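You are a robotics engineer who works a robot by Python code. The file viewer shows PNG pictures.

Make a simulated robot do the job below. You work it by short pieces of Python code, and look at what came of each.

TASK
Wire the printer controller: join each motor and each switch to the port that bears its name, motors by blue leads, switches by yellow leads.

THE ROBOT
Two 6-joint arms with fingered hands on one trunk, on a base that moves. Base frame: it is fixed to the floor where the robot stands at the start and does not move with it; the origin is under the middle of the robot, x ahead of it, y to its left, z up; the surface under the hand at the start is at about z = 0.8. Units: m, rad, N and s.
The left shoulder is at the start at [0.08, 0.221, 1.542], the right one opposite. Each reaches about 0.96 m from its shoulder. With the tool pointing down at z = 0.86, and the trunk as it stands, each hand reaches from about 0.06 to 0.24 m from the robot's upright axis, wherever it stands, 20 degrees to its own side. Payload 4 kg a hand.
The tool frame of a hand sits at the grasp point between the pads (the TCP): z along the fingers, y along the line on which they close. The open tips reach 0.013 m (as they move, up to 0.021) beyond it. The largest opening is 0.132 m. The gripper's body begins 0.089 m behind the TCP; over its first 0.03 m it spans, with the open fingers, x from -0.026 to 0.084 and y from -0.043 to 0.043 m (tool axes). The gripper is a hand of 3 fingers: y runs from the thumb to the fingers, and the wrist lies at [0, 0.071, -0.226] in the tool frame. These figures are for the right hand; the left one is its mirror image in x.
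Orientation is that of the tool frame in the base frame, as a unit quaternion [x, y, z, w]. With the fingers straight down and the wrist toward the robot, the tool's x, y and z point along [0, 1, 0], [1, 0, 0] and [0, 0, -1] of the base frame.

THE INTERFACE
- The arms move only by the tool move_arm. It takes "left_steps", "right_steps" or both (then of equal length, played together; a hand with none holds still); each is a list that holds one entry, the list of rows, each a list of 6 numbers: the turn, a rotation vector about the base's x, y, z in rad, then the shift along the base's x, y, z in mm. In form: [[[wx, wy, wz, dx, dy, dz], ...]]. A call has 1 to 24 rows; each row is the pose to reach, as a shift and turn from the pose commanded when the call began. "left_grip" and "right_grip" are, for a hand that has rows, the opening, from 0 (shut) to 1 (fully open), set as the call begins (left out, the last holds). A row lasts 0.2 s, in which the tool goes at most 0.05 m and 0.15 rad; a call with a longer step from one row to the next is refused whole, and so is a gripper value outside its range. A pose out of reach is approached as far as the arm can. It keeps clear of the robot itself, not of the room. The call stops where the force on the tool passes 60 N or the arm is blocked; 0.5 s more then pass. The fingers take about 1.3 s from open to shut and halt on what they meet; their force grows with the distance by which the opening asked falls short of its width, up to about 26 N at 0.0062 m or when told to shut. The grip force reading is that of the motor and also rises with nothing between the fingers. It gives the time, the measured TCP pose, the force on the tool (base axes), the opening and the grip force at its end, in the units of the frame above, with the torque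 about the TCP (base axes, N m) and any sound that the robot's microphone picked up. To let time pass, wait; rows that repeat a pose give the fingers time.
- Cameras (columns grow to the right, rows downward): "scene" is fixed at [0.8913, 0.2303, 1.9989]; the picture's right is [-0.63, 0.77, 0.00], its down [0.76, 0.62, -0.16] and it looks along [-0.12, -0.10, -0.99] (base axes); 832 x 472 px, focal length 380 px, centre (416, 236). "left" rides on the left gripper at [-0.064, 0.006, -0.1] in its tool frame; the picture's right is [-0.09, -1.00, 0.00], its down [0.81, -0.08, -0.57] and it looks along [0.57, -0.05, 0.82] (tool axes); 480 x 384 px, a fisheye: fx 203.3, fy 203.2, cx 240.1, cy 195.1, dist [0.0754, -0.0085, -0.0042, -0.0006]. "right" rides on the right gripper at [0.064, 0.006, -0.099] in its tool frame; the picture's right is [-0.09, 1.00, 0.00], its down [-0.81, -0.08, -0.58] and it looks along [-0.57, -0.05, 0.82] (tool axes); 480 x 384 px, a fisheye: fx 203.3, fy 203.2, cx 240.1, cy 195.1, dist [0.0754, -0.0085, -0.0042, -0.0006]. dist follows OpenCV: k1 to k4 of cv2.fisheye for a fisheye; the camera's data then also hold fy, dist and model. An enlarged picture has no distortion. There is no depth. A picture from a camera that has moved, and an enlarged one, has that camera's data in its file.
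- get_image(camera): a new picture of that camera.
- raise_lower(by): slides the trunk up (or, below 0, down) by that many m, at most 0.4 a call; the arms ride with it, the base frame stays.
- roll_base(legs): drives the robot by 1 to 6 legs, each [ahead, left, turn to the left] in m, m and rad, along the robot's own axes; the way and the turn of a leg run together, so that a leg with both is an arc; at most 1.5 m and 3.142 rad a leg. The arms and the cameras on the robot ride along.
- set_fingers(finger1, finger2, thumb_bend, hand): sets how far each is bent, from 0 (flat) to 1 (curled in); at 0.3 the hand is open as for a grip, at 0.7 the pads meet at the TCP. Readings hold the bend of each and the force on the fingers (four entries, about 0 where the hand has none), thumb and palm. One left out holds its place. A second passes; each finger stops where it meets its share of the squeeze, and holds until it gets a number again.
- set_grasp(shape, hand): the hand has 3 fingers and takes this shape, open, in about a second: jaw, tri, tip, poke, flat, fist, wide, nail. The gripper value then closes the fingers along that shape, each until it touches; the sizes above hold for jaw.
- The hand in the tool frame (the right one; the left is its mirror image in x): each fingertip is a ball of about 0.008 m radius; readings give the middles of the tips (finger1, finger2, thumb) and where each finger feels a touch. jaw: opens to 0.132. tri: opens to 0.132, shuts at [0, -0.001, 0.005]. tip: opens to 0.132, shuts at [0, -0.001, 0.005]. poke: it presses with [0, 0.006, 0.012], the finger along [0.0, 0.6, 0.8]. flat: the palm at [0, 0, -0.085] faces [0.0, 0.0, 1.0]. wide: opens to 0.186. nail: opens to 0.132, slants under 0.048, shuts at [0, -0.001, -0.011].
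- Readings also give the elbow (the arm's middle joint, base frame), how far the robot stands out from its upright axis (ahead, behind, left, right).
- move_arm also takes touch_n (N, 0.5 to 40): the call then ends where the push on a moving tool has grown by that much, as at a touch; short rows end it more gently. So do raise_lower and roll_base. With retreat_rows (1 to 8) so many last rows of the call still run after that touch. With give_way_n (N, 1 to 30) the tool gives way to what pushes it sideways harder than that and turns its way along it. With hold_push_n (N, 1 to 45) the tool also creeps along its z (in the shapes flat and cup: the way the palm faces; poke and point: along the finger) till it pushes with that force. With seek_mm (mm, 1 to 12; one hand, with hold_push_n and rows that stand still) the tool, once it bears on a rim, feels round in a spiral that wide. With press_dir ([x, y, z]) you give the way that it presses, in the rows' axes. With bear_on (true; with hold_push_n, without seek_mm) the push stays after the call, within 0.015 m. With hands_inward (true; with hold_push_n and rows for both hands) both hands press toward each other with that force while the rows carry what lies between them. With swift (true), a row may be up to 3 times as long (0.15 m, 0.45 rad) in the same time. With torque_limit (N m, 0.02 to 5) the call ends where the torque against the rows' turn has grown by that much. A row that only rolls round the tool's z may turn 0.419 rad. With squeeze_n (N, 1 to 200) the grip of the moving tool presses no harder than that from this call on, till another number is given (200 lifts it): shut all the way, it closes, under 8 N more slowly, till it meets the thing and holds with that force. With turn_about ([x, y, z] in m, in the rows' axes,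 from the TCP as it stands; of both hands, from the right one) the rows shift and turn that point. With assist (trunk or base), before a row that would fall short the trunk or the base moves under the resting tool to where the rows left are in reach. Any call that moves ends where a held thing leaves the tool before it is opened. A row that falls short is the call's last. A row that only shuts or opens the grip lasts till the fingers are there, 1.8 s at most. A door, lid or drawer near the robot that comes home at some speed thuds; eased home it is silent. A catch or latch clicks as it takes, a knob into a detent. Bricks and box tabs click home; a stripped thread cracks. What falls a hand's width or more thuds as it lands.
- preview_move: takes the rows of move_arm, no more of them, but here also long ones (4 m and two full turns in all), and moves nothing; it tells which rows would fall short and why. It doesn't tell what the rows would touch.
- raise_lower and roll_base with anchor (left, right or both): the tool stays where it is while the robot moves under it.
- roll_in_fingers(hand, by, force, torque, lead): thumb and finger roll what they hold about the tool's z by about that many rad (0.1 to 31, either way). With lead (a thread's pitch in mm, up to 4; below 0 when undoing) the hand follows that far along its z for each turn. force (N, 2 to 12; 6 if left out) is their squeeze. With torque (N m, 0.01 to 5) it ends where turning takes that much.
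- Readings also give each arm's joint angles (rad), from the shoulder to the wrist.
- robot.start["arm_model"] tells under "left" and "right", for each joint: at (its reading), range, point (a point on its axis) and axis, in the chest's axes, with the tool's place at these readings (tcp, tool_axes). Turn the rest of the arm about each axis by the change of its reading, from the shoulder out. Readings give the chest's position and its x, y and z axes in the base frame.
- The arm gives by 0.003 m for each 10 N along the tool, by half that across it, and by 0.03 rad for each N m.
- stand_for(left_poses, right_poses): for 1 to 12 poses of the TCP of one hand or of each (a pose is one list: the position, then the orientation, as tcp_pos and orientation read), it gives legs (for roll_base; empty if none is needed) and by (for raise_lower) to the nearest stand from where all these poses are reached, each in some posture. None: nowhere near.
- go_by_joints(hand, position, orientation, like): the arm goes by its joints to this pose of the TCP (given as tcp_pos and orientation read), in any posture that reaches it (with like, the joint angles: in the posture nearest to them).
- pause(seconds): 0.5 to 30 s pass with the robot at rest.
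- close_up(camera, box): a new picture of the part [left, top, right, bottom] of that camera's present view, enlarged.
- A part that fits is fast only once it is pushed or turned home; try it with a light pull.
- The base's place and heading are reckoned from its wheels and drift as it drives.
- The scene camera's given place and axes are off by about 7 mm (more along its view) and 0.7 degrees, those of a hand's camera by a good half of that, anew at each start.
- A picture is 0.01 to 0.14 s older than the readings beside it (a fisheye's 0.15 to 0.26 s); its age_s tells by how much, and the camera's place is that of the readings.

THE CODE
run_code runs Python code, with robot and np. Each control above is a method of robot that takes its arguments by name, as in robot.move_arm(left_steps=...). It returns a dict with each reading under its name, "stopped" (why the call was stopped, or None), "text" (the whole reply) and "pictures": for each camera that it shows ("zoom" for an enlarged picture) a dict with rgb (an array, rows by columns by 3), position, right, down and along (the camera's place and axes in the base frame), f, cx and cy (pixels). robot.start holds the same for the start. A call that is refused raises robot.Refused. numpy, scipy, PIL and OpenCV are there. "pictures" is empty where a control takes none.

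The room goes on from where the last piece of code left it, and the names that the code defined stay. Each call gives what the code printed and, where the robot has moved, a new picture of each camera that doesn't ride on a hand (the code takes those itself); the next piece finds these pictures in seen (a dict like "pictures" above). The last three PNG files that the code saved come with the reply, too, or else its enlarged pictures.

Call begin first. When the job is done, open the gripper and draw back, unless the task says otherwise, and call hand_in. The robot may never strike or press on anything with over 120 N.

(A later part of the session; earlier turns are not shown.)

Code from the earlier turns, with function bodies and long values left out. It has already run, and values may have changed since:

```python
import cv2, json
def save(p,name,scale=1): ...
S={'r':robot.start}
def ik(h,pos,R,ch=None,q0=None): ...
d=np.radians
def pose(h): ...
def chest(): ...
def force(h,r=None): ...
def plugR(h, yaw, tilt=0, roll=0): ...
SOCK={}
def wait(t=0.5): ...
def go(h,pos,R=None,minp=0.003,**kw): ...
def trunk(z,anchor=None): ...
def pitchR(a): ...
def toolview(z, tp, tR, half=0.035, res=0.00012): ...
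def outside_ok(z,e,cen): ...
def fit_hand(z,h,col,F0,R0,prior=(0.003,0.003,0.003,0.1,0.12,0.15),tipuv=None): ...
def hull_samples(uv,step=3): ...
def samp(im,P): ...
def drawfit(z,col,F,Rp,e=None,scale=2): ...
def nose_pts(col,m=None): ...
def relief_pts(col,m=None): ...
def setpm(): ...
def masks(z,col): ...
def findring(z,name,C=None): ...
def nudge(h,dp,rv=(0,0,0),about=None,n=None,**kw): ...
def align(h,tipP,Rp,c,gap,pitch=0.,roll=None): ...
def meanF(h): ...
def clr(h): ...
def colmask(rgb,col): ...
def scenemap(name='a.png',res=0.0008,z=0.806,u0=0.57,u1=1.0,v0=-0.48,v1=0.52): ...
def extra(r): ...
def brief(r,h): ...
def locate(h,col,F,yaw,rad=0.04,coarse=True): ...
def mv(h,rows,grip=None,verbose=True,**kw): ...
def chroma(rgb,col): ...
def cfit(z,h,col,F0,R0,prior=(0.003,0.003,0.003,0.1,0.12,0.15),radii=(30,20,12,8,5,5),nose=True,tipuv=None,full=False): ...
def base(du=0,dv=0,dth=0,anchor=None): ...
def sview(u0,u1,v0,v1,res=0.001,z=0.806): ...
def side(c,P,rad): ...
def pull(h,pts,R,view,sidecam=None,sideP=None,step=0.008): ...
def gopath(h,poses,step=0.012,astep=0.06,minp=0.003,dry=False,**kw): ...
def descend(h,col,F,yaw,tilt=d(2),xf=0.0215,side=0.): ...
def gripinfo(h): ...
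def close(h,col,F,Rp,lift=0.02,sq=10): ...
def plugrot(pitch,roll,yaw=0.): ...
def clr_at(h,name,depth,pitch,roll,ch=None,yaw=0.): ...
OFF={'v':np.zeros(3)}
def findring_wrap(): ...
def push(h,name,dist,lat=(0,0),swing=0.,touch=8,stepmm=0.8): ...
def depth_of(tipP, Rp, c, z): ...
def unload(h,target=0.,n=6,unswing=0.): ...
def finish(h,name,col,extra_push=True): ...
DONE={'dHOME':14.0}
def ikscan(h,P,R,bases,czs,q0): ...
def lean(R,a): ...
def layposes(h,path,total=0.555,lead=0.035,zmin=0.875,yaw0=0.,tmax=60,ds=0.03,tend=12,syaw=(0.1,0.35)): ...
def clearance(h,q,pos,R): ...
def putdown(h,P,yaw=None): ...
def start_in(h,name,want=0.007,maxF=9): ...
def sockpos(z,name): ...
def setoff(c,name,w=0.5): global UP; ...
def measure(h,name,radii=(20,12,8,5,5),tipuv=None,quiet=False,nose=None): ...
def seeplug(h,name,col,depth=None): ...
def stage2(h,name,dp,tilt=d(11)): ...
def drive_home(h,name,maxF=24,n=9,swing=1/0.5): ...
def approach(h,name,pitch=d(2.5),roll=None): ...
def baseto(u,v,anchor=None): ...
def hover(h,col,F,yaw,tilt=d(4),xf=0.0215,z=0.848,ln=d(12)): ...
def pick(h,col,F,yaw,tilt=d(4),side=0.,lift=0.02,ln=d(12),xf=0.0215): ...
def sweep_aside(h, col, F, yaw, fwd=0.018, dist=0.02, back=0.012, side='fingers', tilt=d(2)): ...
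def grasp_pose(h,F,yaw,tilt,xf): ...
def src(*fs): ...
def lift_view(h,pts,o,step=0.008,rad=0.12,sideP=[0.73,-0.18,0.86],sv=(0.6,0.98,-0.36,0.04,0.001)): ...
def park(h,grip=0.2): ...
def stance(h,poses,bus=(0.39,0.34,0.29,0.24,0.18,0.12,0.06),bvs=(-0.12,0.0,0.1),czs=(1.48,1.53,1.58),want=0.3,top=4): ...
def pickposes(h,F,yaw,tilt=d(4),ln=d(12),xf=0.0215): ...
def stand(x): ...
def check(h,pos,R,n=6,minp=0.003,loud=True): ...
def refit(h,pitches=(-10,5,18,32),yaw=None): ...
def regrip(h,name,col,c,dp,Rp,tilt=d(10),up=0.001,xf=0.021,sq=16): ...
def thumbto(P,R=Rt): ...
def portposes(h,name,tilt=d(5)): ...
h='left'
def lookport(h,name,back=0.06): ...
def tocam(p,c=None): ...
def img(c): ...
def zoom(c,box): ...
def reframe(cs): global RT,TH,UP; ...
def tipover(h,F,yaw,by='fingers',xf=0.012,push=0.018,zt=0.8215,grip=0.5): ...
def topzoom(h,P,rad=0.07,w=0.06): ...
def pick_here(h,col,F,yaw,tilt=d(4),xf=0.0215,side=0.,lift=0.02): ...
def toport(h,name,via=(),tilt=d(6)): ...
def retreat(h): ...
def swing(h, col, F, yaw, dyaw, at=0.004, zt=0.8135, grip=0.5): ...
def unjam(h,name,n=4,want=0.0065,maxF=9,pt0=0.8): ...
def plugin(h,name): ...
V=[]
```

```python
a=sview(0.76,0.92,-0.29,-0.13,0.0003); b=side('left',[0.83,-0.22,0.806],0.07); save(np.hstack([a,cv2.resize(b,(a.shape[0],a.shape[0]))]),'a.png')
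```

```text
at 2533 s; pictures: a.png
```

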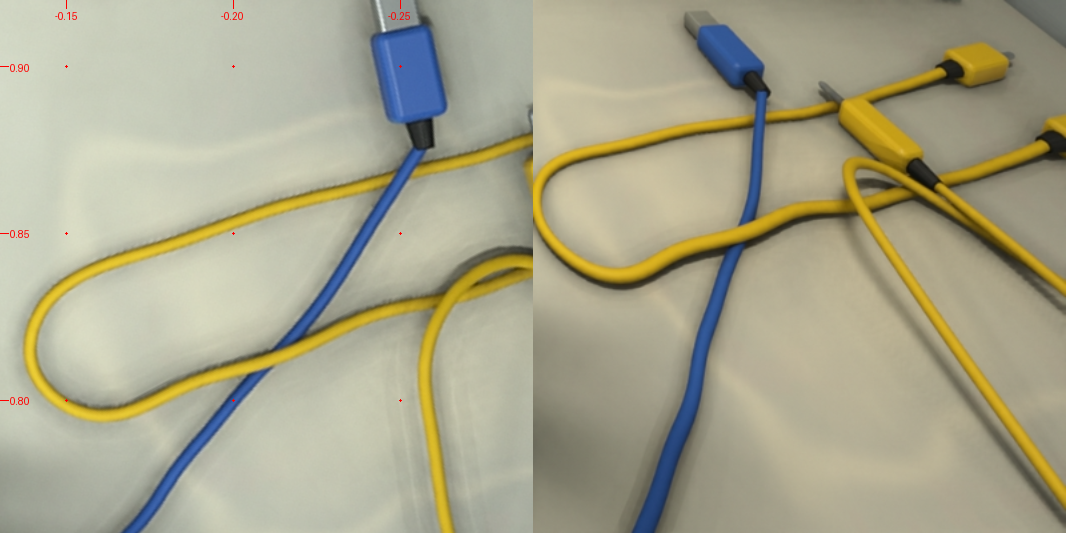

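```python
base(-0.08,0,anchor='left')
go('right',[0.56,-0.37,0.93],plugR('right',d(35),d(50)),grip=0.9,step=0.04,astep=0.14)
lift_view(h,[([0.74,-0.12,1.20],60),([0.74,-0.13,1.27],62),([0.75,-0.14,1.33],64),([0.76,-0.15,1.38],65)],'right',rad=0.11,sideP=[0.82,-0.2,0.84],sv=(0.66,0.98,-0.38,-0.04,0.00085))
```

```text
base [ 0.0926 -0.1157  1.5803]  
[ 0.7596 -0.1503  1.3807] [-0.0657  0.2137 -0.2   ] 0.0113
at 2560 s; pictures: scene, a.png
```

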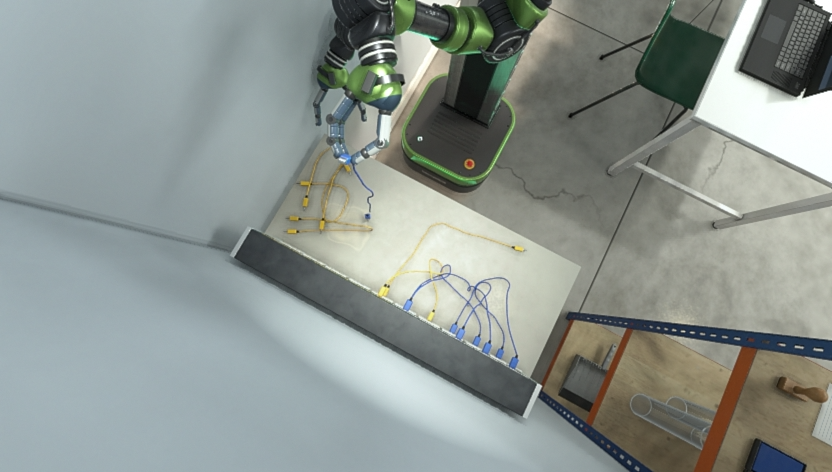

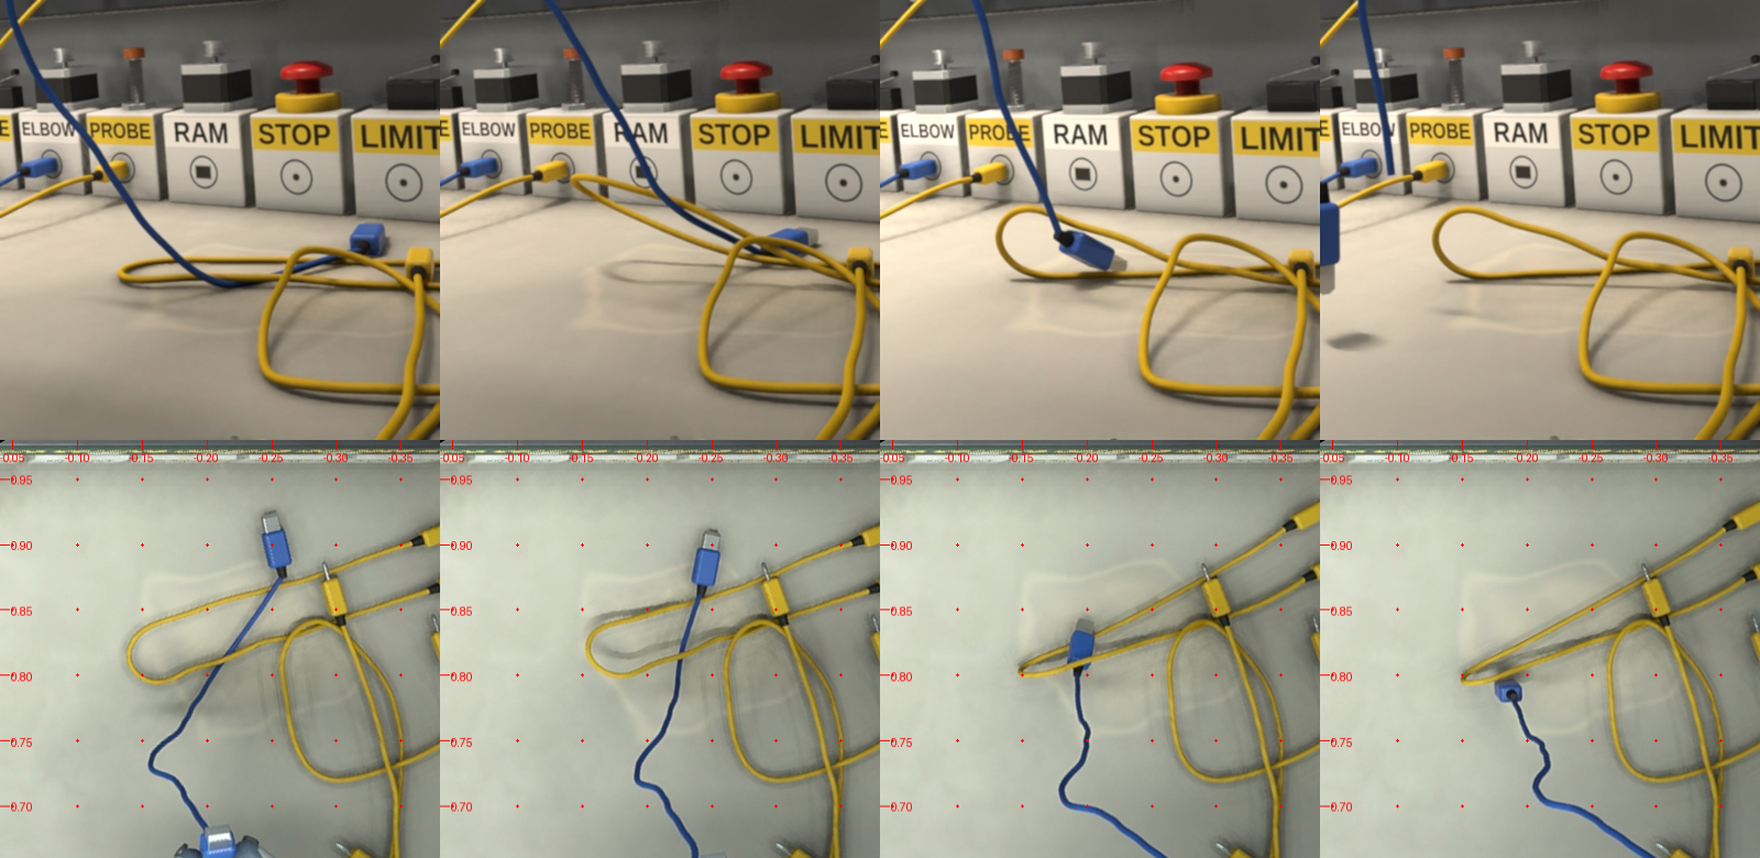

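```python
Rl=plugR(h,0,d(62)); V=[]
base(0.06,0.03); go(h,[0.865,-0.095,1.375],Rl,step=0.004); wait(2.0); V.append(side('right',[0.85,-0.1,0.83],0.09))
gopath(h,[([0.865,-0.095,1.352],Rl)],step=0.003); wait(1.0); V.append(side('right',[0.85,-0.1,0.83],0.09))
gopath(h,[([0.83,-0.09,1.325],Rl),([0.79,-0.08,1.27],Rl)],step=0.005); wait(0.8); V.append(side('right',[0.83,-0.1,0.83],0.09))
V.append(cv2.resize(sview(0.67,0.97,-0.25,0.05,0.00075),(400,400))); save(np.hstack(V),'a.png')
```

```text
base [ 0.152  -0.0873  1.5802]
at 2581 s; pictures: scene, a.png
```

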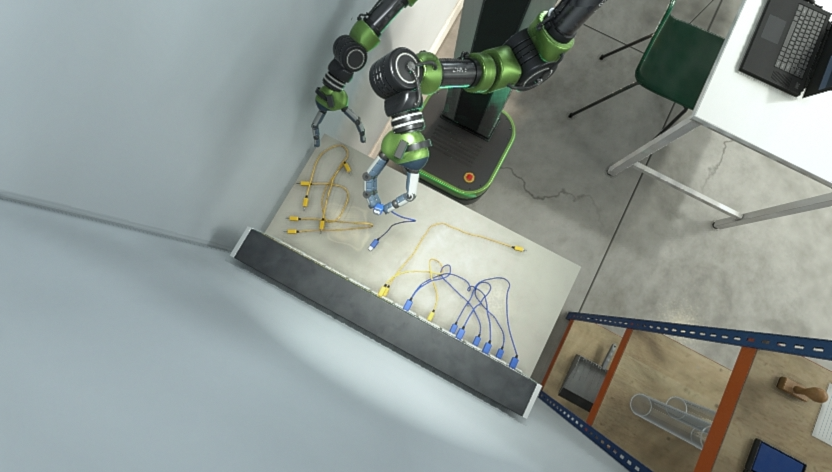

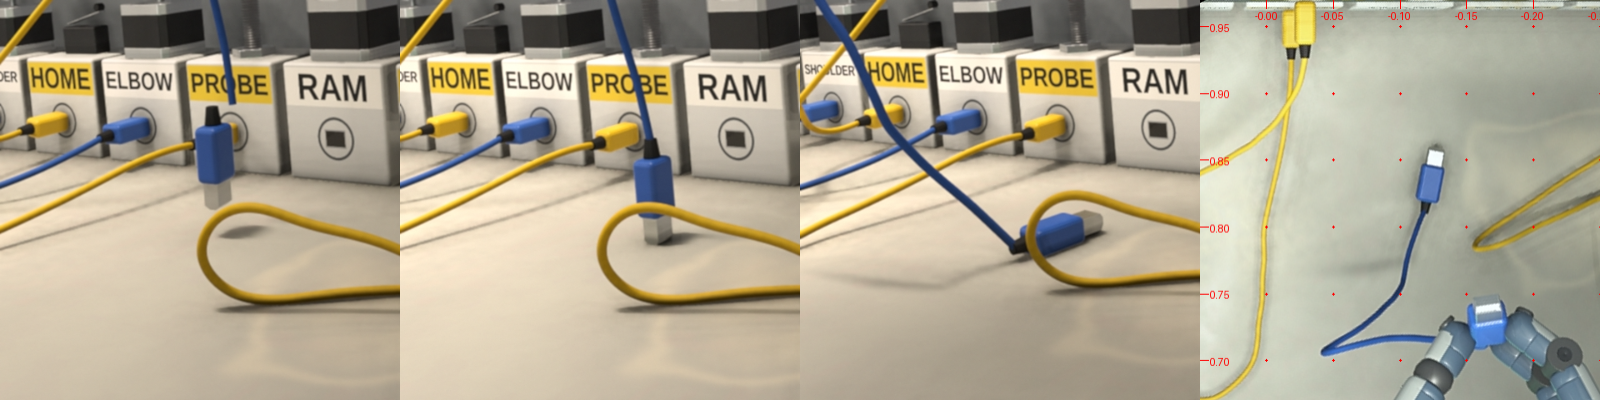

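```python
park('right',grip=0.1)
gopath(h,[([0.74,-0.02,1.18],plugR(h,0,d(56))),([0.74,0.08,1.10],plugR(h,0,d(44)))],step=0.008,touch_n=4)
base(0.14,0.04,anchor='left')
gopath(h,[([0.80,0.13,1.04],plugR(h,d(-6),d(24)))],step=0.008,touch_n=4)
im=toport(h,'pRAM')
A=sview(0.62,0.98,-0.25,0.3,0.0007); save(np.hstack([A,cv2.resize(im,(A.shape[0],A.shape[0]))]),'a.png')
```

```text
base [ 0.2986 -0.0448  1.5807]  
front-tcp [21.7  0.1 -7.7] ypr [1.2 3.7 1.4] res 0.51 n 169
  w 0.0112 ff [3.9 5.9 9.5] tips in plug frame [[-34.9, -8.3, 4.2], [-11.4, -15.4, 5.5], [-18.5, 15.4, 4.9]]
in tool [ 9.2 -1.9  4.2] F [ 0.1 -0.2 -0.6]
at 2606 s; pictures: scene, a.png
```

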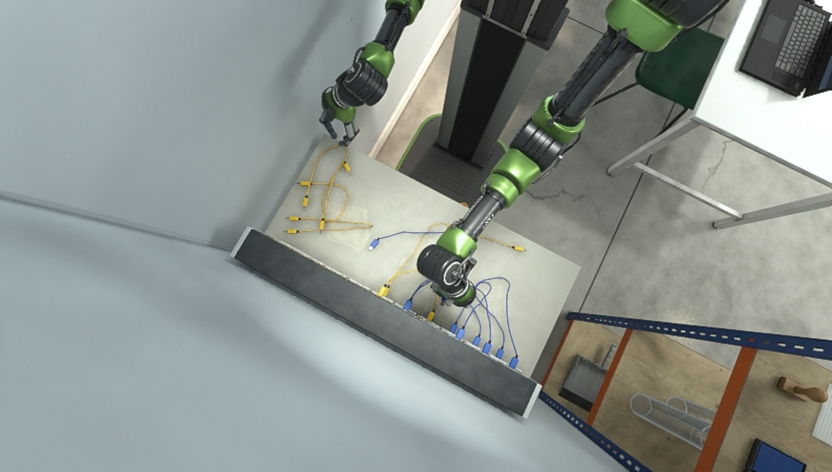

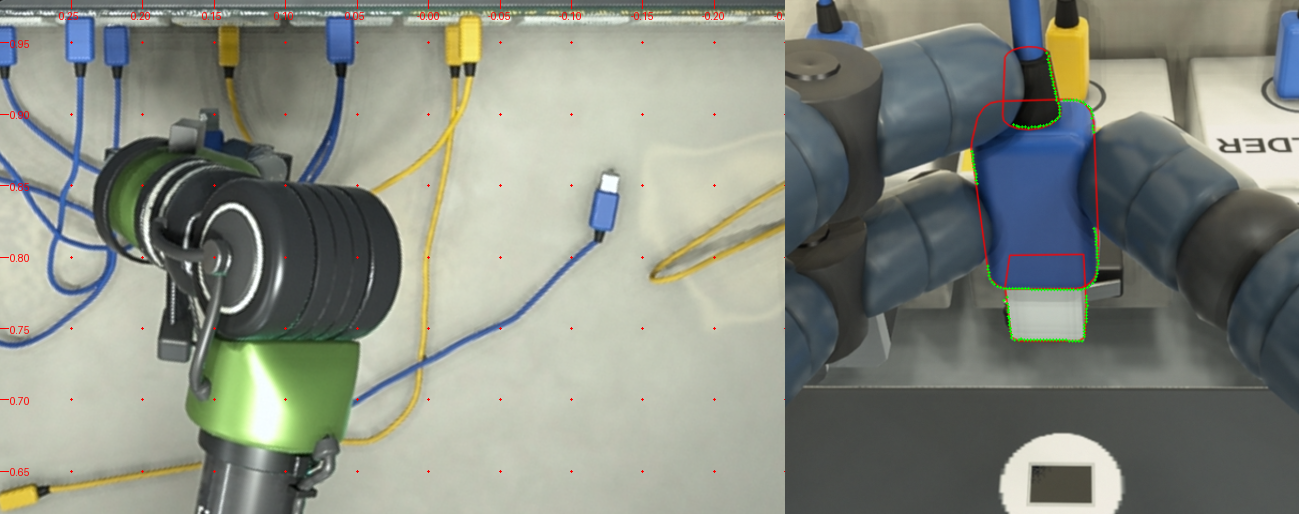

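```python
plugin('left','pRAM'); print(DONE)
```

```text
front-tcp [21.6 -0.9 -8.6] ypr [-0.7  1.1 -2.2] res 0.52 n 170 | ring r 13.24 n 101 off [ 2.5  2.5 -1.8] | tip-sock [-13.6   2.1   1. ]
front-tcp [22.1 -1.8 -8.4] ypr [-0.3  1.1  0.6] res 0.45 n 170 | ring r 13.20 n 100 off [ 2.1  1.5 -2.1] | tip-sock [-2.7  0.3  0.9]
  F [-4.3 -0.5  0.9] clear 16.6
  depth 2.4 ypr [-0.   4.2  1.5] tip-sock [0.3 0.1 2.2]
  F [-7.2  0.5  0.3] clear 14.0
  depth 3.8 ypr [0.4 4.7 0.7] tip-sock [2.  0.2 2.1]
  F [-7.3 -0.3  1.3] clear 13.0
  depth 6.0 ypr [0.4 4.2 0.5] tip-sock [4.2 0.2 2.2]
  F [-9.8  0.5  0.4] clear 11.2
  depth 7.0 ypr [0.3 2.5 0.5] tip-sock [4.9 0.1 2.4]
  in socket: depth 7.2 of 12.6 ypr [ 0.9  2.3 -0. ] res 0.43 ring n 88
  in socket: depth 7.1 of 12.6 ypr [ 0.7  1.9 -0.3] res 0.28 ring n 88
  regrip error [-0.   0.6  1.1]
  F after closing [-4.1 -0.8  0.1]
  w 0.0124 ff [ 8.6  8.4 13.9] tips in plug frame [[-33.8, -7.7, -2.4], [-9.9, -12.9, -0.7], [-14.2, 16.3, -0.9]]
  F [-6.2 -1.2 -0.5] clear 6.9
  depth 7.1 ypr [2.  1.4 1.2] snap False
  F [-11.1  -2.   -0.6] clear 7.3
  depth 7.6 ypr [1.8 1.6 0.8] snap False
  F [-13.9  -3.5   0.6] clear 7.1
  depth 8.1 ypr [1.7 1.6 1.3] snap False
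  F [-15.7  -2.8  -0.1] clear 5.8
  depth 8.6 ypr [1.9 1.7 1.5] snap False
['heard: snap']
  F [-14.2  -1.6   0.1] clear 1.7
  depth 12.1 ypr [1.9 1.5 3. ] snap True
  F [-18.5  -1.3   0.3] clear 1.4
  depth 12.1 ypr [1.3 1.2 3.4] snap False
  pull test [ 2.3 -0.5 -0.2]
  in socket: depth 12.6 of 12.6 ypr [ 1.5 -0.   4.1] res 0.42 ring n 88
{'dHOME': 14.0, 'dPROBE': np.float64(13.9), 'dLIFT': np.float64(12.2), 'dAUGER': np.float64(12.5), 'dSHOULDER': np.float64(12.6), 'dELBOW': np.float64(12.5), 'pHOME': np.float64(14.1), 'pLIFT': np.float64(12.8), 'pSHOULDER': np.float64(12.8), 'pAUGER': np.float64(12.8), 'pELBOW': np.float64(12.6), 'pRAM': np.float64(12.6)}
at 2648 s; pictures: scene, a.png
```

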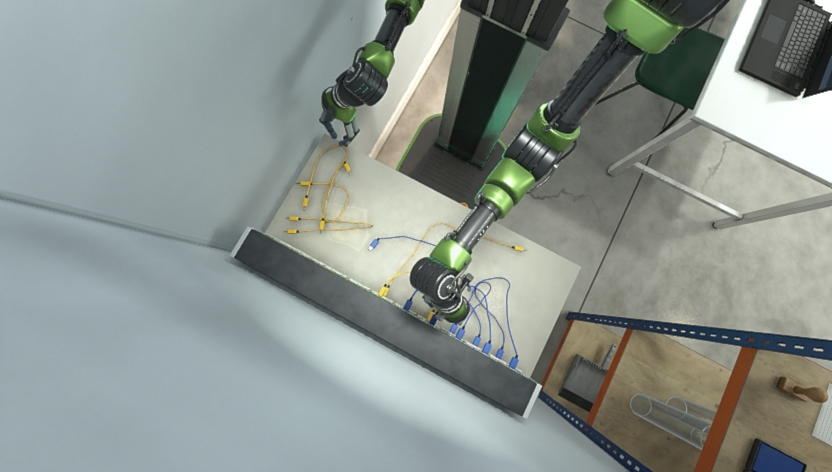

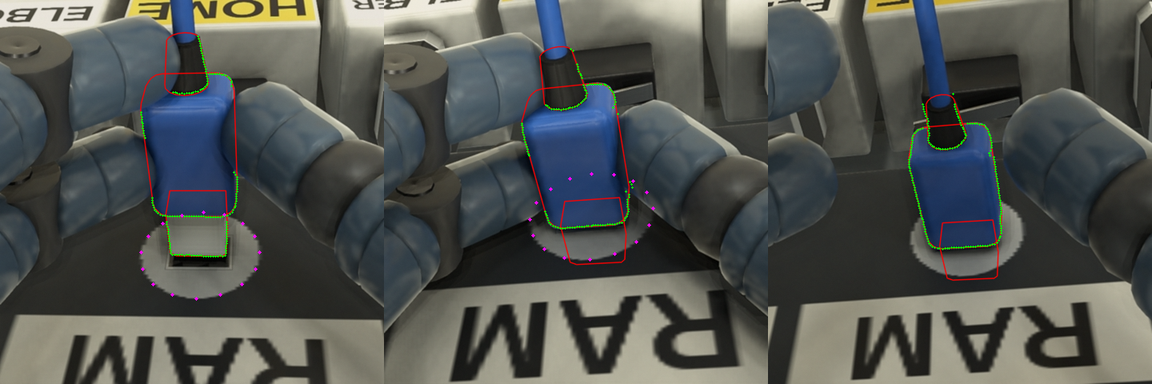

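```python
go(h,[0.86,0.14,1.04],plugR(h,0,d(22)),step=0.025); go(h,[0.70,0.16,1.03],plugR(h,0,d(30)),step=0.04,astep=0.14)
baseto(0.35,-0.115); wait(0.5); print(pose('right')[0],pose(h)[0])
A=sview(0.6,0.98,-0.46,0.1,0.0006); save(A,'a.png')
```

```text
base [ 0.3478 -0.1137  1.5808]  
[ 0.6859 -0.3913  1.0004] [0.751  0.0879 1.0292]
at 2654 s; pictures: scene, a.png
```

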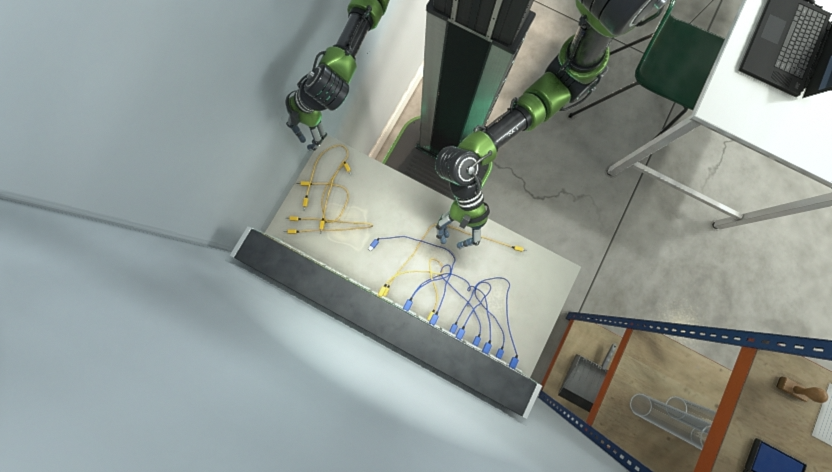

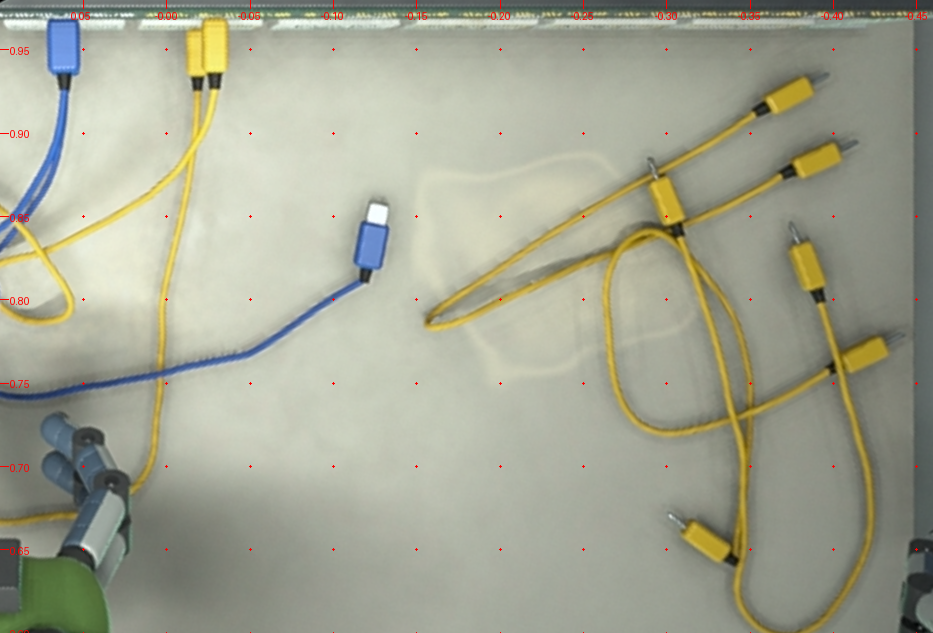

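```python
A=scenemap()
print(chest()[0],pose('left')[0],pose('right')[0],OFF)
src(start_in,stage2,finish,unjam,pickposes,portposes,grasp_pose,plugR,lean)
```

```text
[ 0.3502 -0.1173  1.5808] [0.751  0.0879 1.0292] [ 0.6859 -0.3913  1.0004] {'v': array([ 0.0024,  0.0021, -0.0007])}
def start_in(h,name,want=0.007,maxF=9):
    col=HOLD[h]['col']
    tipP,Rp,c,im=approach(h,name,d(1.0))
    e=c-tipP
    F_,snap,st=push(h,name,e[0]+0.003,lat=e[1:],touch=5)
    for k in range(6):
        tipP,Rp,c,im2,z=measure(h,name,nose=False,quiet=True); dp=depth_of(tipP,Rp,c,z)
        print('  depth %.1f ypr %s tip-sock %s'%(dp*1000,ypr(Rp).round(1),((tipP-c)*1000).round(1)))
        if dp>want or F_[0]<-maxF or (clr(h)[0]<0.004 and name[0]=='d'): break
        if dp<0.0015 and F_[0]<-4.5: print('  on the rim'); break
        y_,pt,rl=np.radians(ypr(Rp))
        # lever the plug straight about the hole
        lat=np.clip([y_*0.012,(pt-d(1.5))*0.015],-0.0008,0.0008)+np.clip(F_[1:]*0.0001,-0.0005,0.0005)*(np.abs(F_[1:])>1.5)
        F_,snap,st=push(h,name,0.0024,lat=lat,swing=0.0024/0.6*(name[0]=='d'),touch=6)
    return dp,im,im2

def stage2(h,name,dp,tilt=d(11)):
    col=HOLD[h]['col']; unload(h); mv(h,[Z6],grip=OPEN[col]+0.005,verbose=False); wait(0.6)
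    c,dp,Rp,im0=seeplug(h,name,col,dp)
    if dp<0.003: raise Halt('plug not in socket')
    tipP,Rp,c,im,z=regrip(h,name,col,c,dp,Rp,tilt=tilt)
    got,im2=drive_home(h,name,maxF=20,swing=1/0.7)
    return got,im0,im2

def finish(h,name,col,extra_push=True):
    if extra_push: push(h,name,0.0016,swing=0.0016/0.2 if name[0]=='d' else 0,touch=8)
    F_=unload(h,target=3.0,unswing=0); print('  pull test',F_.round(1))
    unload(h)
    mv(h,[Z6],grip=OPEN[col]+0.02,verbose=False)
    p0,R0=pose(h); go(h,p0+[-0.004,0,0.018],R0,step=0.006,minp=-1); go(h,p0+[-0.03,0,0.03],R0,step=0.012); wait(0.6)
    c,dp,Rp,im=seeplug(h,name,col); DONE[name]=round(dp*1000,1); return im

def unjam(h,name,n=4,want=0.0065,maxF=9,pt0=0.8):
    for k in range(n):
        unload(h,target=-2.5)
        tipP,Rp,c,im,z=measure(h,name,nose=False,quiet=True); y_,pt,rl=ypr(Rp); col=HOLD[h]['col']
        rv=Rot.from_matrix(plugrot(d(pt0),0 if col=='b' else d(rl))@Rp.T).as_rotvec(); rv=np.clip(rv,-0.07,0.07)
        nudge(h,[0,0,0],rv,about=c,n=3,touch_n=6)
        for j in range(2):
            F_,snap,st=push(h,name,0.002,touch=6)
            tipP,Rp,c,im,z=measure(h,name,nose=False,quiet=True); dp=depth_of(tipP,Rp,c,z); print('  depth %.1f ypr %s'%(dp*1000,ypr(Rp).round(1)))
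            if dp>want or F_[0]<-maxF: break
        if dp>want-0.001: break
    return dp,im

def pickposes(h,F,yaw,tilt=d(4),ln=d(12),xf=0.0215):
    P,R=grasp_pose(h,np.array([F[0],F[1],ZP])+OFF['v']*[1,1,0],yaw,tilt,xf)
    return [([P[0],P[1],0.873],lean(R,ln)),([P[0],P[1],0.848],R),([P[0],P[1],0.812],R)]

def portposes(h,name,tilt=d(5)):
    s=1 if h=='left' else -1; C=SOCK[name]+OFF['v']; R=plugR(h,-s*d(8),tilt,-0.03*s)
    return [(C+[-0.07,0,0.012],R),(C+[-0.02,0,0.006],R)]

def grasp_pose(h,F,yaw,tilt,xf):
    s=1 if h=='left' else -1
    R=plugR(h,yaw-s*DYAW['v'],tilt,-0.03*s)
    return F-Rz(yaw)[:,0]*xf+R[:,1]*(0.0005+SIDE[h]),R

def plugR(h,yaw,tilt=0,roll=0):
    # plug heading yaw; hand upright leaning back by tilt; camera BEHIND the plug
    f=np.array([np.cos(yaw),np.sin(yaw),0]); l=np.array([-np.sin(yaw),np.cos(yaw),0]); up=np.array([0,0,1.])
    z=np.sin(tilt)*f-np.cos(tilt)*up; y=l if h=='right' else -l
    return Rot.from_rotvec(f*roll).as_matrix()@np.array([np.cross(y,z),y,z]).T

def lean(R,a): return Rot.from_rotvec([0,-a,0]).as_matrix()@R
at 2654 s; pictures: a.png
```

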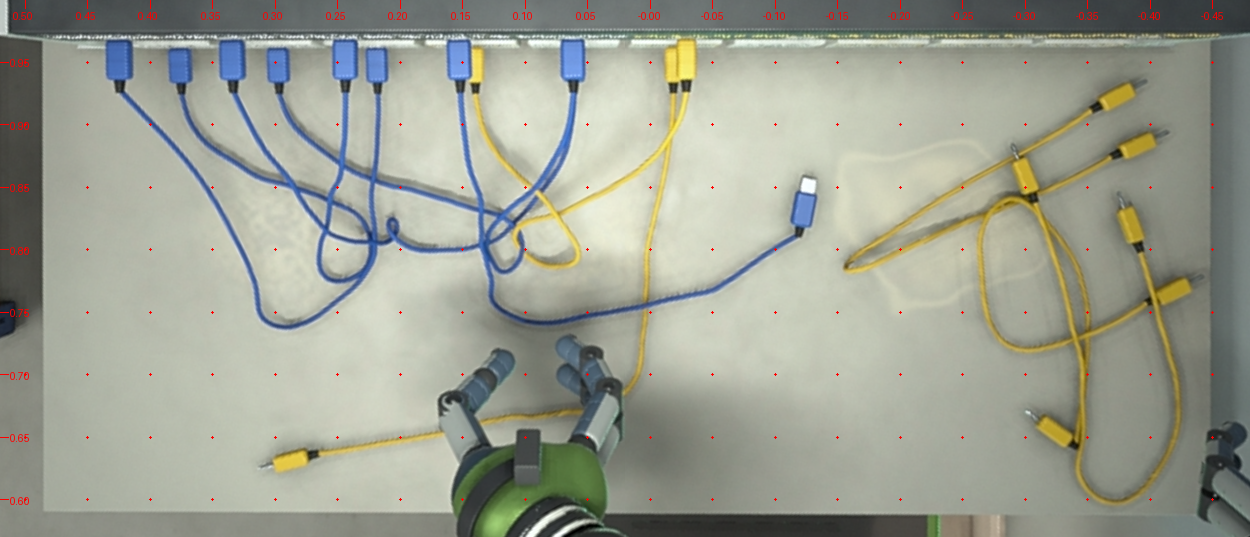

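```python
h='left'
x=stance(h,pickposes(h,[0.846,-0.125],d(-10)),bus=(0.35,0.37),bvs=(-0.117,),czs=(1.49,1.51))
trunk(1.50,'left')
print(chest()[0],pose('left')[0],pose('right')[0])
pick(h,'b',[0.846,-0.125],d(-10))
```

```text
0.49 @ 0.35 -0.12 1.58 | 0.38 @ 0.35 -0.12 1.51 | 0.33 @ 0.35 -0.12 1.49 | 0.35 @ 0.37 -0.12 1.51
[ 0.3499 -0.1175  1.5018] [0.7506 0.0881 1.0293] [ 0.6855 -0.3902  0.9211]
  plug [ 0.8503 -0.1227  0.806 ] [-11.4  -1.9   0.3] res 0.44 n 238
  plug [ 0.8508 -0.1228  0.8061] [-11.3  -1.5  -0.2] res 0.45 n 255
left pos [ 0.8281 -0.1189  0.8162] F [-0.1  0.3 -0.3] w 0.0230 g 0.1 stop=stopped in row 15 (left hand): the force on the tool changed 
  tip heights [0.8105 0.8126 0.8119] ff [0.0, 0.0, 0.0, 0.0, 3.6, 0.0] F [0.4 0.1 3.7]
  plug [ 0.8516 -0.1222  0.8063] [-11.4  -0.8   0.1] res 0.48 n 252
  plug front in tool [22.6 -4.7 11. ] tips y [ 0.0191  0.0197 -0.0203]
front-tcp [22.3 -4.5 -8.2] ypr [-10.6  -0.5   0.7] res 0.64 n 173
  w 0.0123 ff [3.8 5.3 9.1] tips in plug frame [[-36.0, -8.7, 3.1], [-11.9, -14.6, 4.4], [-20.4, 13.7, 3.9]]
at 2672 s; pictures: scene, a.png
```

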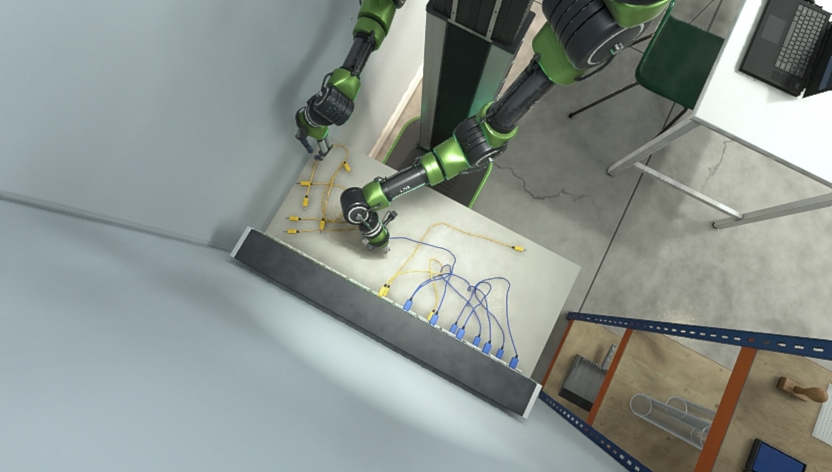

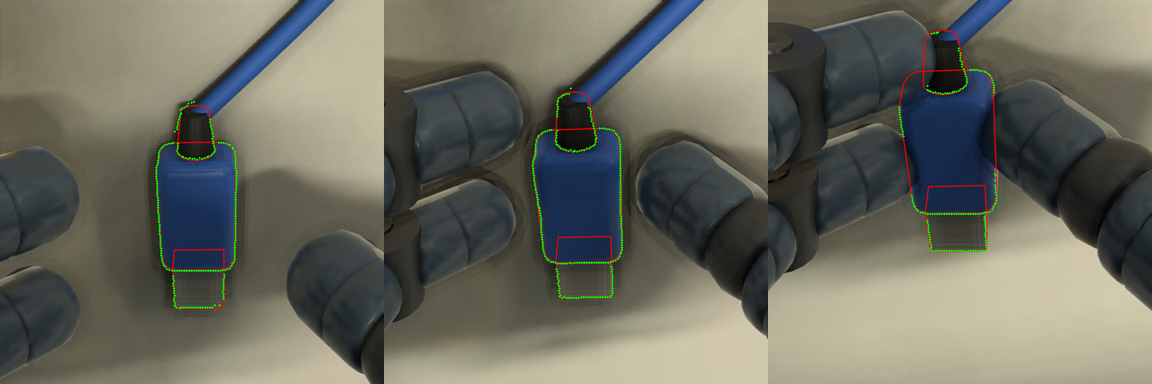

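```python
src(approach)
plugin('left','dRAM')
```

```text
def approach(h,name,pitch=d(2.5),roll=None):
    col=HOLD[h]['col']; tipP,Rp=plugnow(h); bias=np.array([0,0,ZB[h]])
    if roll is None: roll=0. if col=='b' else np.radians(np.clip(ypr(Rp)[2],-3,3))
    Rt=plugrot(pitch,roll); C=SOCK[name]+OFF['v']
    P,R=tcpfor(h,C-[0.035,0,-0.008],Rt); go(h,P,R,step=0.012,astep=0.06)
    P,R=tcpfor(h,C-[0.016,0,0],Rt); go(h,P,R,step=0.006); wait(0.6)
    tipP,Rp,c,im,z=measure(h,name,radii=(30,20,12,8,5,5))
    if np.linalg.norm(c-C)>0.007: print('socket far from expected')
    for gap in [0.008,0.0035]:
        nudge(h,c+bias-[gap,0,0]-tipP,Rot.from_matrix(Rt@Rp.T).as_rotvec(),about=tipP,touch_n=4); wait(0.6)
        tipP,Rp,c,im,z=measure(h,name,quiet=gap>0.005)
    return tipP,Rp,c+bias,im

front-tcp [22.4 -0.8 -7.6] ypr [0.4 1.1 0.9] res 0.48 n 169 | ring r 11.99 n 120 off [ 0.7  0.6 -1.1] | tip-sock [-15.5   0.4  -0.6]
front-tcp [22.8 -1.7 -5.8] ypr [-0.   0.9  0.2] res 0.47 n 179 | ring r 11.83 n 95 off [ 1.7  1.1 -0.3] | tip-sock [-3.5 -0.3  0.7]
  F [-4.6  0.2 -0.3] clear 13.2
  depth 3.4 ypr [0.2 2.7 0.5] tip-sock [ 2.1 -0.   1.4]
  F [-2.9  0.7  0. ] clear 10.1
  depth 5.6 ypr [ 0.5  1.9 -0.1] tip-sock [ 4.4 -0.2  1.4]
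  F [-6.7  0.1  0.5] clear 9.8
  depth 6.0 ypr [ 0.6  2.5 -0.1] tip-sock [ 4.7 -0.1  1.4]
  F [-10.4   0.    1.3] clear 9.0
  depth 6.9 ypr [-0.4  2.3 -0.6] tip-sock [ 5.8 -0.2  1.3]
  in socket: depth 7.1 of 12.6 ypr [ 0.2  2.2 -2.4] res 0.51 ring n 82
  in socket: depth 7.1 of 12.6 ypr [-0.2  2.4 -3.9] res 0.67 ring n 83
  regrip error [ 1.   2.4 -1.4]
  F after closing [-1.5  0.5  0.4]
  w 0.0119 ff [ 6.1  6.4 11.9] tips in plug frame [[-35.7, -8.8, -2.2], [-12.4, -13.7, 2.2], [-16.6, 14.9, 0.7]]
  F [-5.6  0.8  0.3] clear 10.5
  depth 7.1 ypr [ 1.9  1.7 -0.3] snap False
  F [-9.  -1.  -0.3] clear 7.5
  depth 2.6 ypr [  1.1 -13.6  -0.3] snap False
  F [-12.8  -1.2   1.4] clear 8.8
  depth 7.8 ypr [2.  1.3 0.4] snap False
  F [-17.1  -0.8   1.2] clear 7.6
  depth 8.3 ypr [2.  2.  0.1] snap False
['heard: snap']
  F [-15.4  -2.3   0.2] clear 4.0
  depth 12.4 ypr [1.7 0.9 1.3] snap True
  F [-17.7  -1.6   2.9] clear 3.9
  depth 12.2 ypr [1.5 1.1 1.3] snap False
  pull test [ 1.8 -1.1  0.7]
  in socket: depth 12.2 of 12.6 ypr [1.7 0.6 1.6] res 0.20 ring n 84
at 2715 s; pictures: scene, a.png
```

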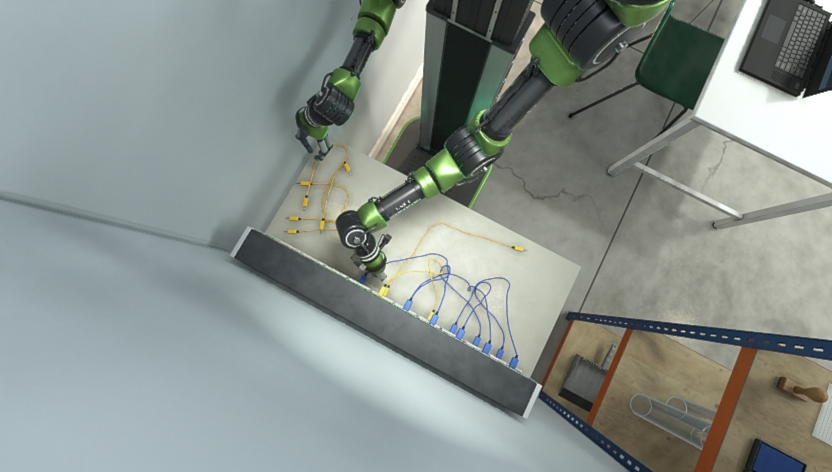

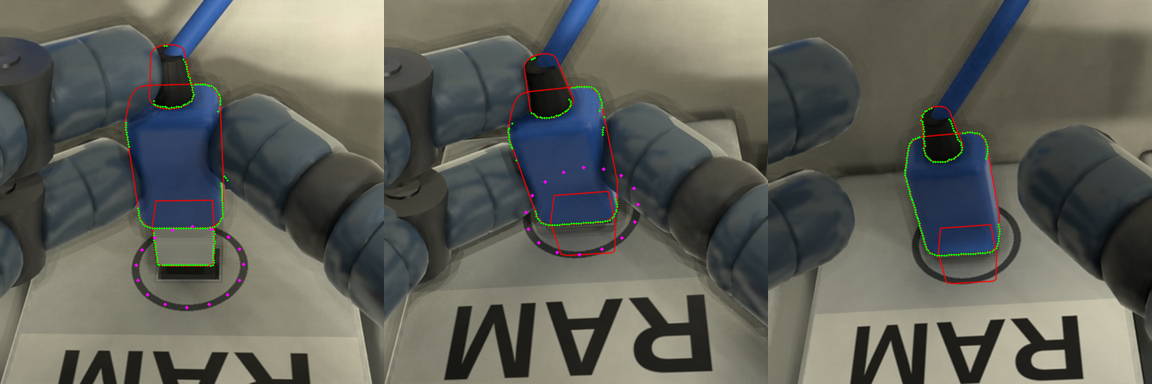

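```python
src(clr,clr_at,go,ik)
park('left')
print(chest()[0],pose('left')[0],pose('right')[0],S['r']['right_elbow'] if 'right_elbow' in S['r'] else S['r'].keys())
h='right'
x=stance(h,pickposes(h,[0.83,-0.38],d(15))+[(SOCK['dSTOP']+[-0.02,0,0.006],plugR(h,d(8),d(11),0.03))],bus=(0.35,0.37),bvs=(-0.117,-0.06,0),czs=(1.49,1.51),top=12)
```

```text
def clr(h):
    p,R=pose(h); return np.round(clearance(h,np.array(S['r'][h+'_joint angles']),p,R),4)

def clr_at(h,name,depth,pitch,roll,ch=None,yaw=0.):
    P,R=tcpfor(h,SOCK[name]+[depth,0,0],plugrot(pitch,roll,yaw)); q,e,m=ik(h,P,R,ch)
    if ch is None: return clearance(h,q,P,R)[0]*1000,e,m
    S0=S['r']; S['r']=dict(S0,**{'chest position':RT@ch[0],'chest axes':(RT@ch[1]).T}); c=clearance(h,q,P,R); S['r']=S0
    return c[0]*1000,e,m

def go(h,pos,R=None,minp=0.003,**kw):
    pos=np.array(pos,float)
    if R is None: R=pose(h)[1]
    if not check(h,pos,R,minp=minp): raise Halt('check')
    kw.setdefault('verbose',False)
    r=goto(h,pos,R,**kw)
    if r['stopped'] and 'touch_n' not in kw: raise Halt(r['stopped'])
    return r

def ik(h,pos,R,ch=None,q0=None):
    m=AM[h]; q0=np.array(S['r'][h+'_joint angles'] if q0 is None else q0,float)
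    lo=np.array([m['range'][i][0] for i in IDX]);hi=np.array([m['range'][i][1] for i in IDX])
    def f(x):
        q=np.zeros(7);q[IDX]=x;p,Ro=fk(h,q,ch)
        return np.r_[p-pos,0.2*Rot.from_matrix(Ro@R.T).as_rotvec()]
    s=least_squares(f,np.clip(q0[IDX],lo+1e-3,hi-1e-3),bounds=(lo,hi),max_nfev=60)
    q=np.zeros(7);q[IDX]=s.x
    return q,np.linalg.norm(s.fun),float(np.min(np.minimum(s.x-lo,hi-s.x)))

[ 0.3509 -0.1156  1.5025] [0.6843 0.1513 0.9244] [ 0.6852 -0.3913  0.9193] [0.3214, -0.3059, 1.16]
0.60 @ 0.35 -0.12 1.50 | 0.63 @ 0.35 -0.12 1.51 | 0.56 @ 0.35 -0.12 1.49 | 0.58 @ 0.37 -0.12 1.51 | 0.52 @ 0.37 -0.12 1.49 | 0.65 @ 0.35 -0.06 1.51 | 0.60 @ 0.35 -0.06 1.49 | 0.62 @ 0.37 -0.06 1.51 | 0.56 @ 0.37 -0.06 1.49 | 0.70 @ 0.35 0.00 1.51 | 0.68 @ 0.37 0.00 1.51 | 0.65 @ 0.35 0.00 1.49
at 2718 s; pictures: scene
```

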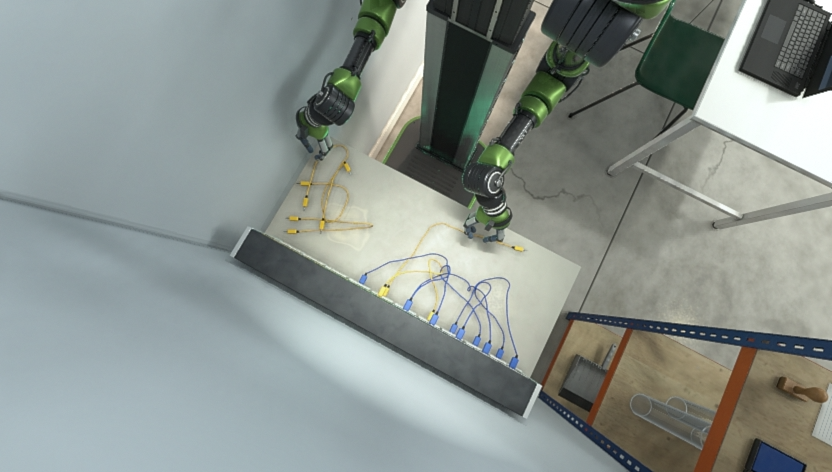

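```python
h='right'
pick(h,'y',[0.831,-0.380],d(15)); print(S['r']['right_elbow'])
```

```text
plug [ 0.8354 -0.3742  0.8046] [ 16.7 -10.3  -3.2] res 0.20 n 190
  plug [ 0.8341 -0.3736  0.806 ] [ 16.7 -10.9  -2.4] res 0.28 n 215
right pos [ 0.8148 -0.382   0.8154] F [ 0.2 -0.2  1.1] w 0.0192 g 0.1 stop=stopped in row 16 (right hand): the force on the tool change 
  tip heights [0.8097 0.8113 0.8112] ff [0.0, 0.1, 0.0, 0.0, 2.6, 0.0] F [-0.2 -0.7  2. ]
  plug [ 0.8347 -0.3734  0.8065] [ 16.7 -11.2  -1.5] res 0.28 n 206
  plug front in tool [-20.6  -0.8  10.2] tips y [ 0.0177  0.0166 -0.02  ]
front-tcp [20.6  7.9 -8.7] ypr [ 16.2 -12.4  -0.1] res 0.42 n 148
  w 0.0075 ff [ 4.6  5.6 10.2] tips in plug frame [[-35.5, 8.2, -4.5], [-12.3, 11.4, 2.5], [-19.8, -14.6, -0.0]]
[0.486, -0.2615, 1.1249]
at 2732 s; pictures: scene, a.png
```

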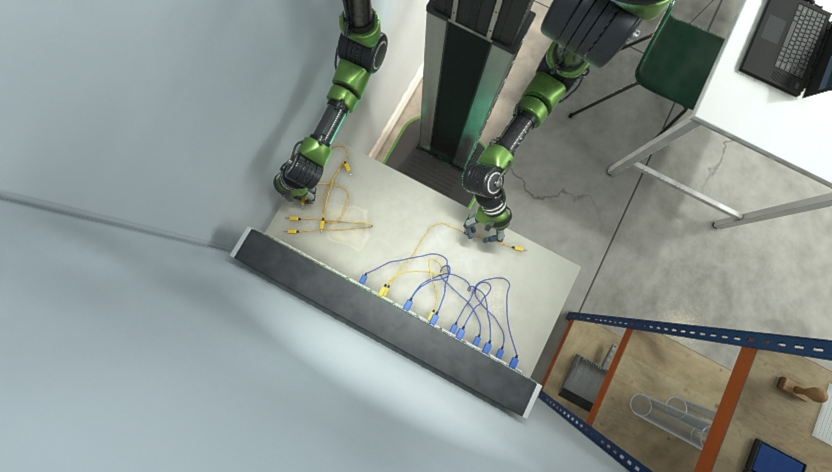

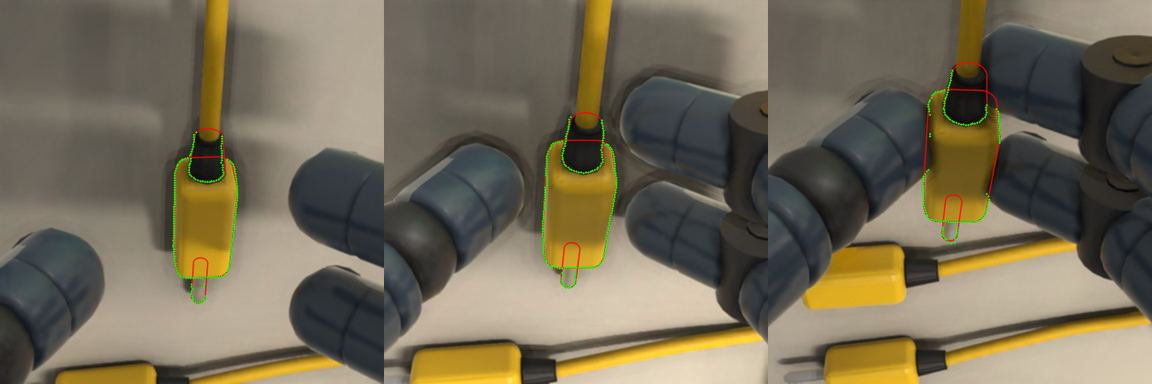

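```python
h='right'
r=gopath(h,[([0.80,-0.37,0.90],plugR(h,d(8),d(12),0.03)),([0.82,-0.22,0.92],plugR(h,d(8),d(14),0.03)),([0.865,-0.175,0.88],plugR(h,d(8),d(15),0.03))],step=0.01,astep=0.08,touch_n=4); wait(0.6)
tipP,Rp,c,im,z=measure(h,None,radii=(30,20,12,8,5,5)); gripinfo(h); print(force(h))
A=sview(0.57,1.0,-0.48,0.05,0.001)
save(np.hstack([cv2.resize(im,(430,430)),A[:430]]),'a.png',1.2)
```

```text
front-tcp [23.8  1.4 -4.1] ypr [-0.5 -1.3  3. ] res 0.60 n 152
  w 0.0075 ff [ 4.6  5.6 10.4] tips in plug frame [[-36.0, 8.3, -4.9], [-12.8, 11.7, 2.0], [-20.3, -14.4, 0.2]]
[-0.2957  0.6577 -0.7   ]
at 2746 s; pictures: scene, a.png
```

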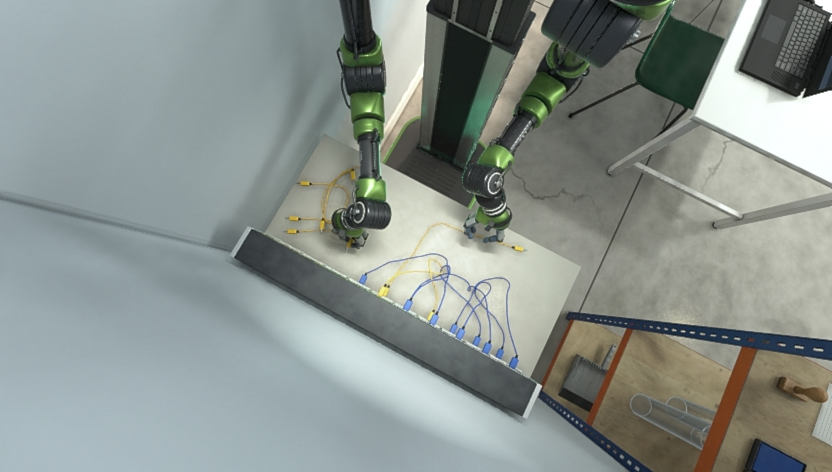

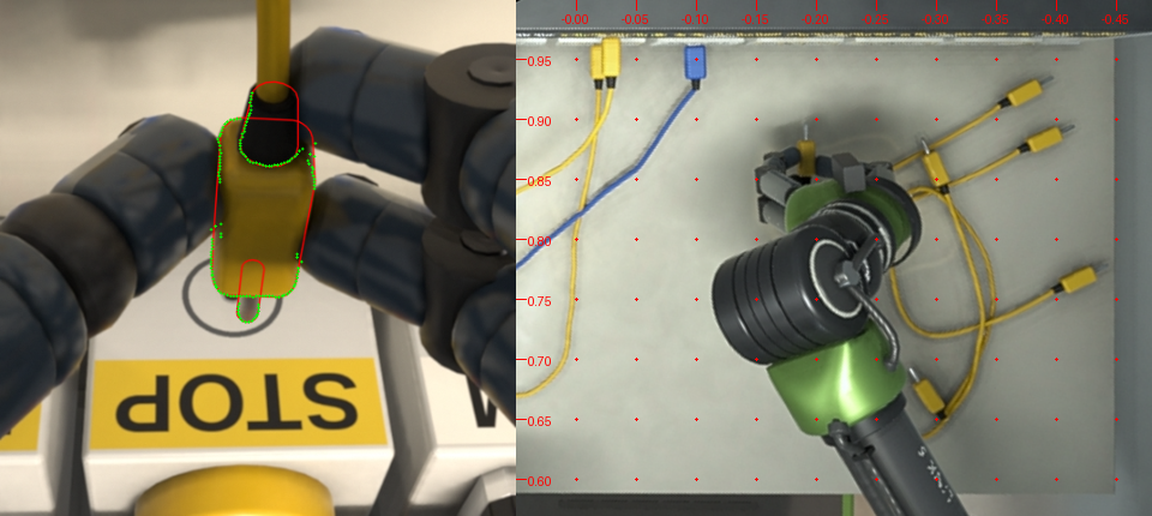

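```python
plugin('right','dSTOP')
```

```text
front-tcp [22.2  3.  -3.8] ypr [0.1 0.4 2.4] res 0.39 n 145 | ring r 11.93 n 113 off [-0.4  2.6 -0.5] | tip-sock [-16.5  -1.4   0.8]
front-tcp [22.2  2.1 -4.9] ypr [0.1 1.2 2.9] res 0.42 n 152 | ring r 11.83 n 94 off [ 0.6  2.1 -0.9] | tip-sock [-2.8 -0.8  0.3]
  F [-2.2 -0.9  0.8] clear 16.8
  depth 2.8 ypr [-0.7  3.   2.4] tip-sock [ 1.4 -0.3  1. ]
  F [-3.7 -1.2  0. ] clear 15.3
  depth 4.1 ypr [-0.9  3.   2.5] tip-sock [ 2.8 -0.3  1. ]
  F [-3.9 -0.6  1.5] clear 13.3
  depth 6.5 ypr [-1.2  3.3  3.1] tip-sock [ 5.  -0.4  1.2]
  F [-6.1 -0.4  0.9] clear 12.7
  depth 7.6 ypr [-0.6  3.   2.6] tip-sock [ 6.1 -0.4  1.2]
  in socket: depth 8.0 of 14.1 ypr [-0.1  1.9  0.6] res 0.25 ring n 92
  in socket: depth 7.8 of 14.1 ypr [-0.1  1.7  0.1] res 0.29 ring n 92
  regrip error [ 0.1  0.8 -0.4]
  F after closing [ 0.1 -1.  -0.5]
  w 0.0092 ff [ 6.6  7.4 14.1] tips in plug frame [[-33.7, 7.2, -0.9], [-10.3, 10.2, 2.5], [-18.9, -15.1, 2.5]]
  F [-5.3  0.4  0.6] clear 9.9
  depth 7.6 ypr [-1.5  2.   0. ] snap False
  F [-7.7  1.5  0.2] clear 9.6
  depth 8.3 ypr [-0.7  1.6 -0.4] snap False
  F [-11.9   1.5   1.2] clear 8.2
  depth 9.4 ypr [-1.   2.  -0.4] snap False
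['heard: snap']
  F [-9.8  1.3  0. ] clear 4.3
  depth 13.5 ypr [-1.2  1.2 -2.2] snap True
  F [-10.7   2.5  -0.6] clear 2.8
  depth 13.7 ypr [-1.2  0.8 -2.9] snap False
  pull test [3.5 1.7 0.3]
  in socket: depth 13.9 of 14.1 ypr [-0.7  1.  -5.1] res 0.45 ring n 92
at 2786 s; pictures: scene, a.png
```

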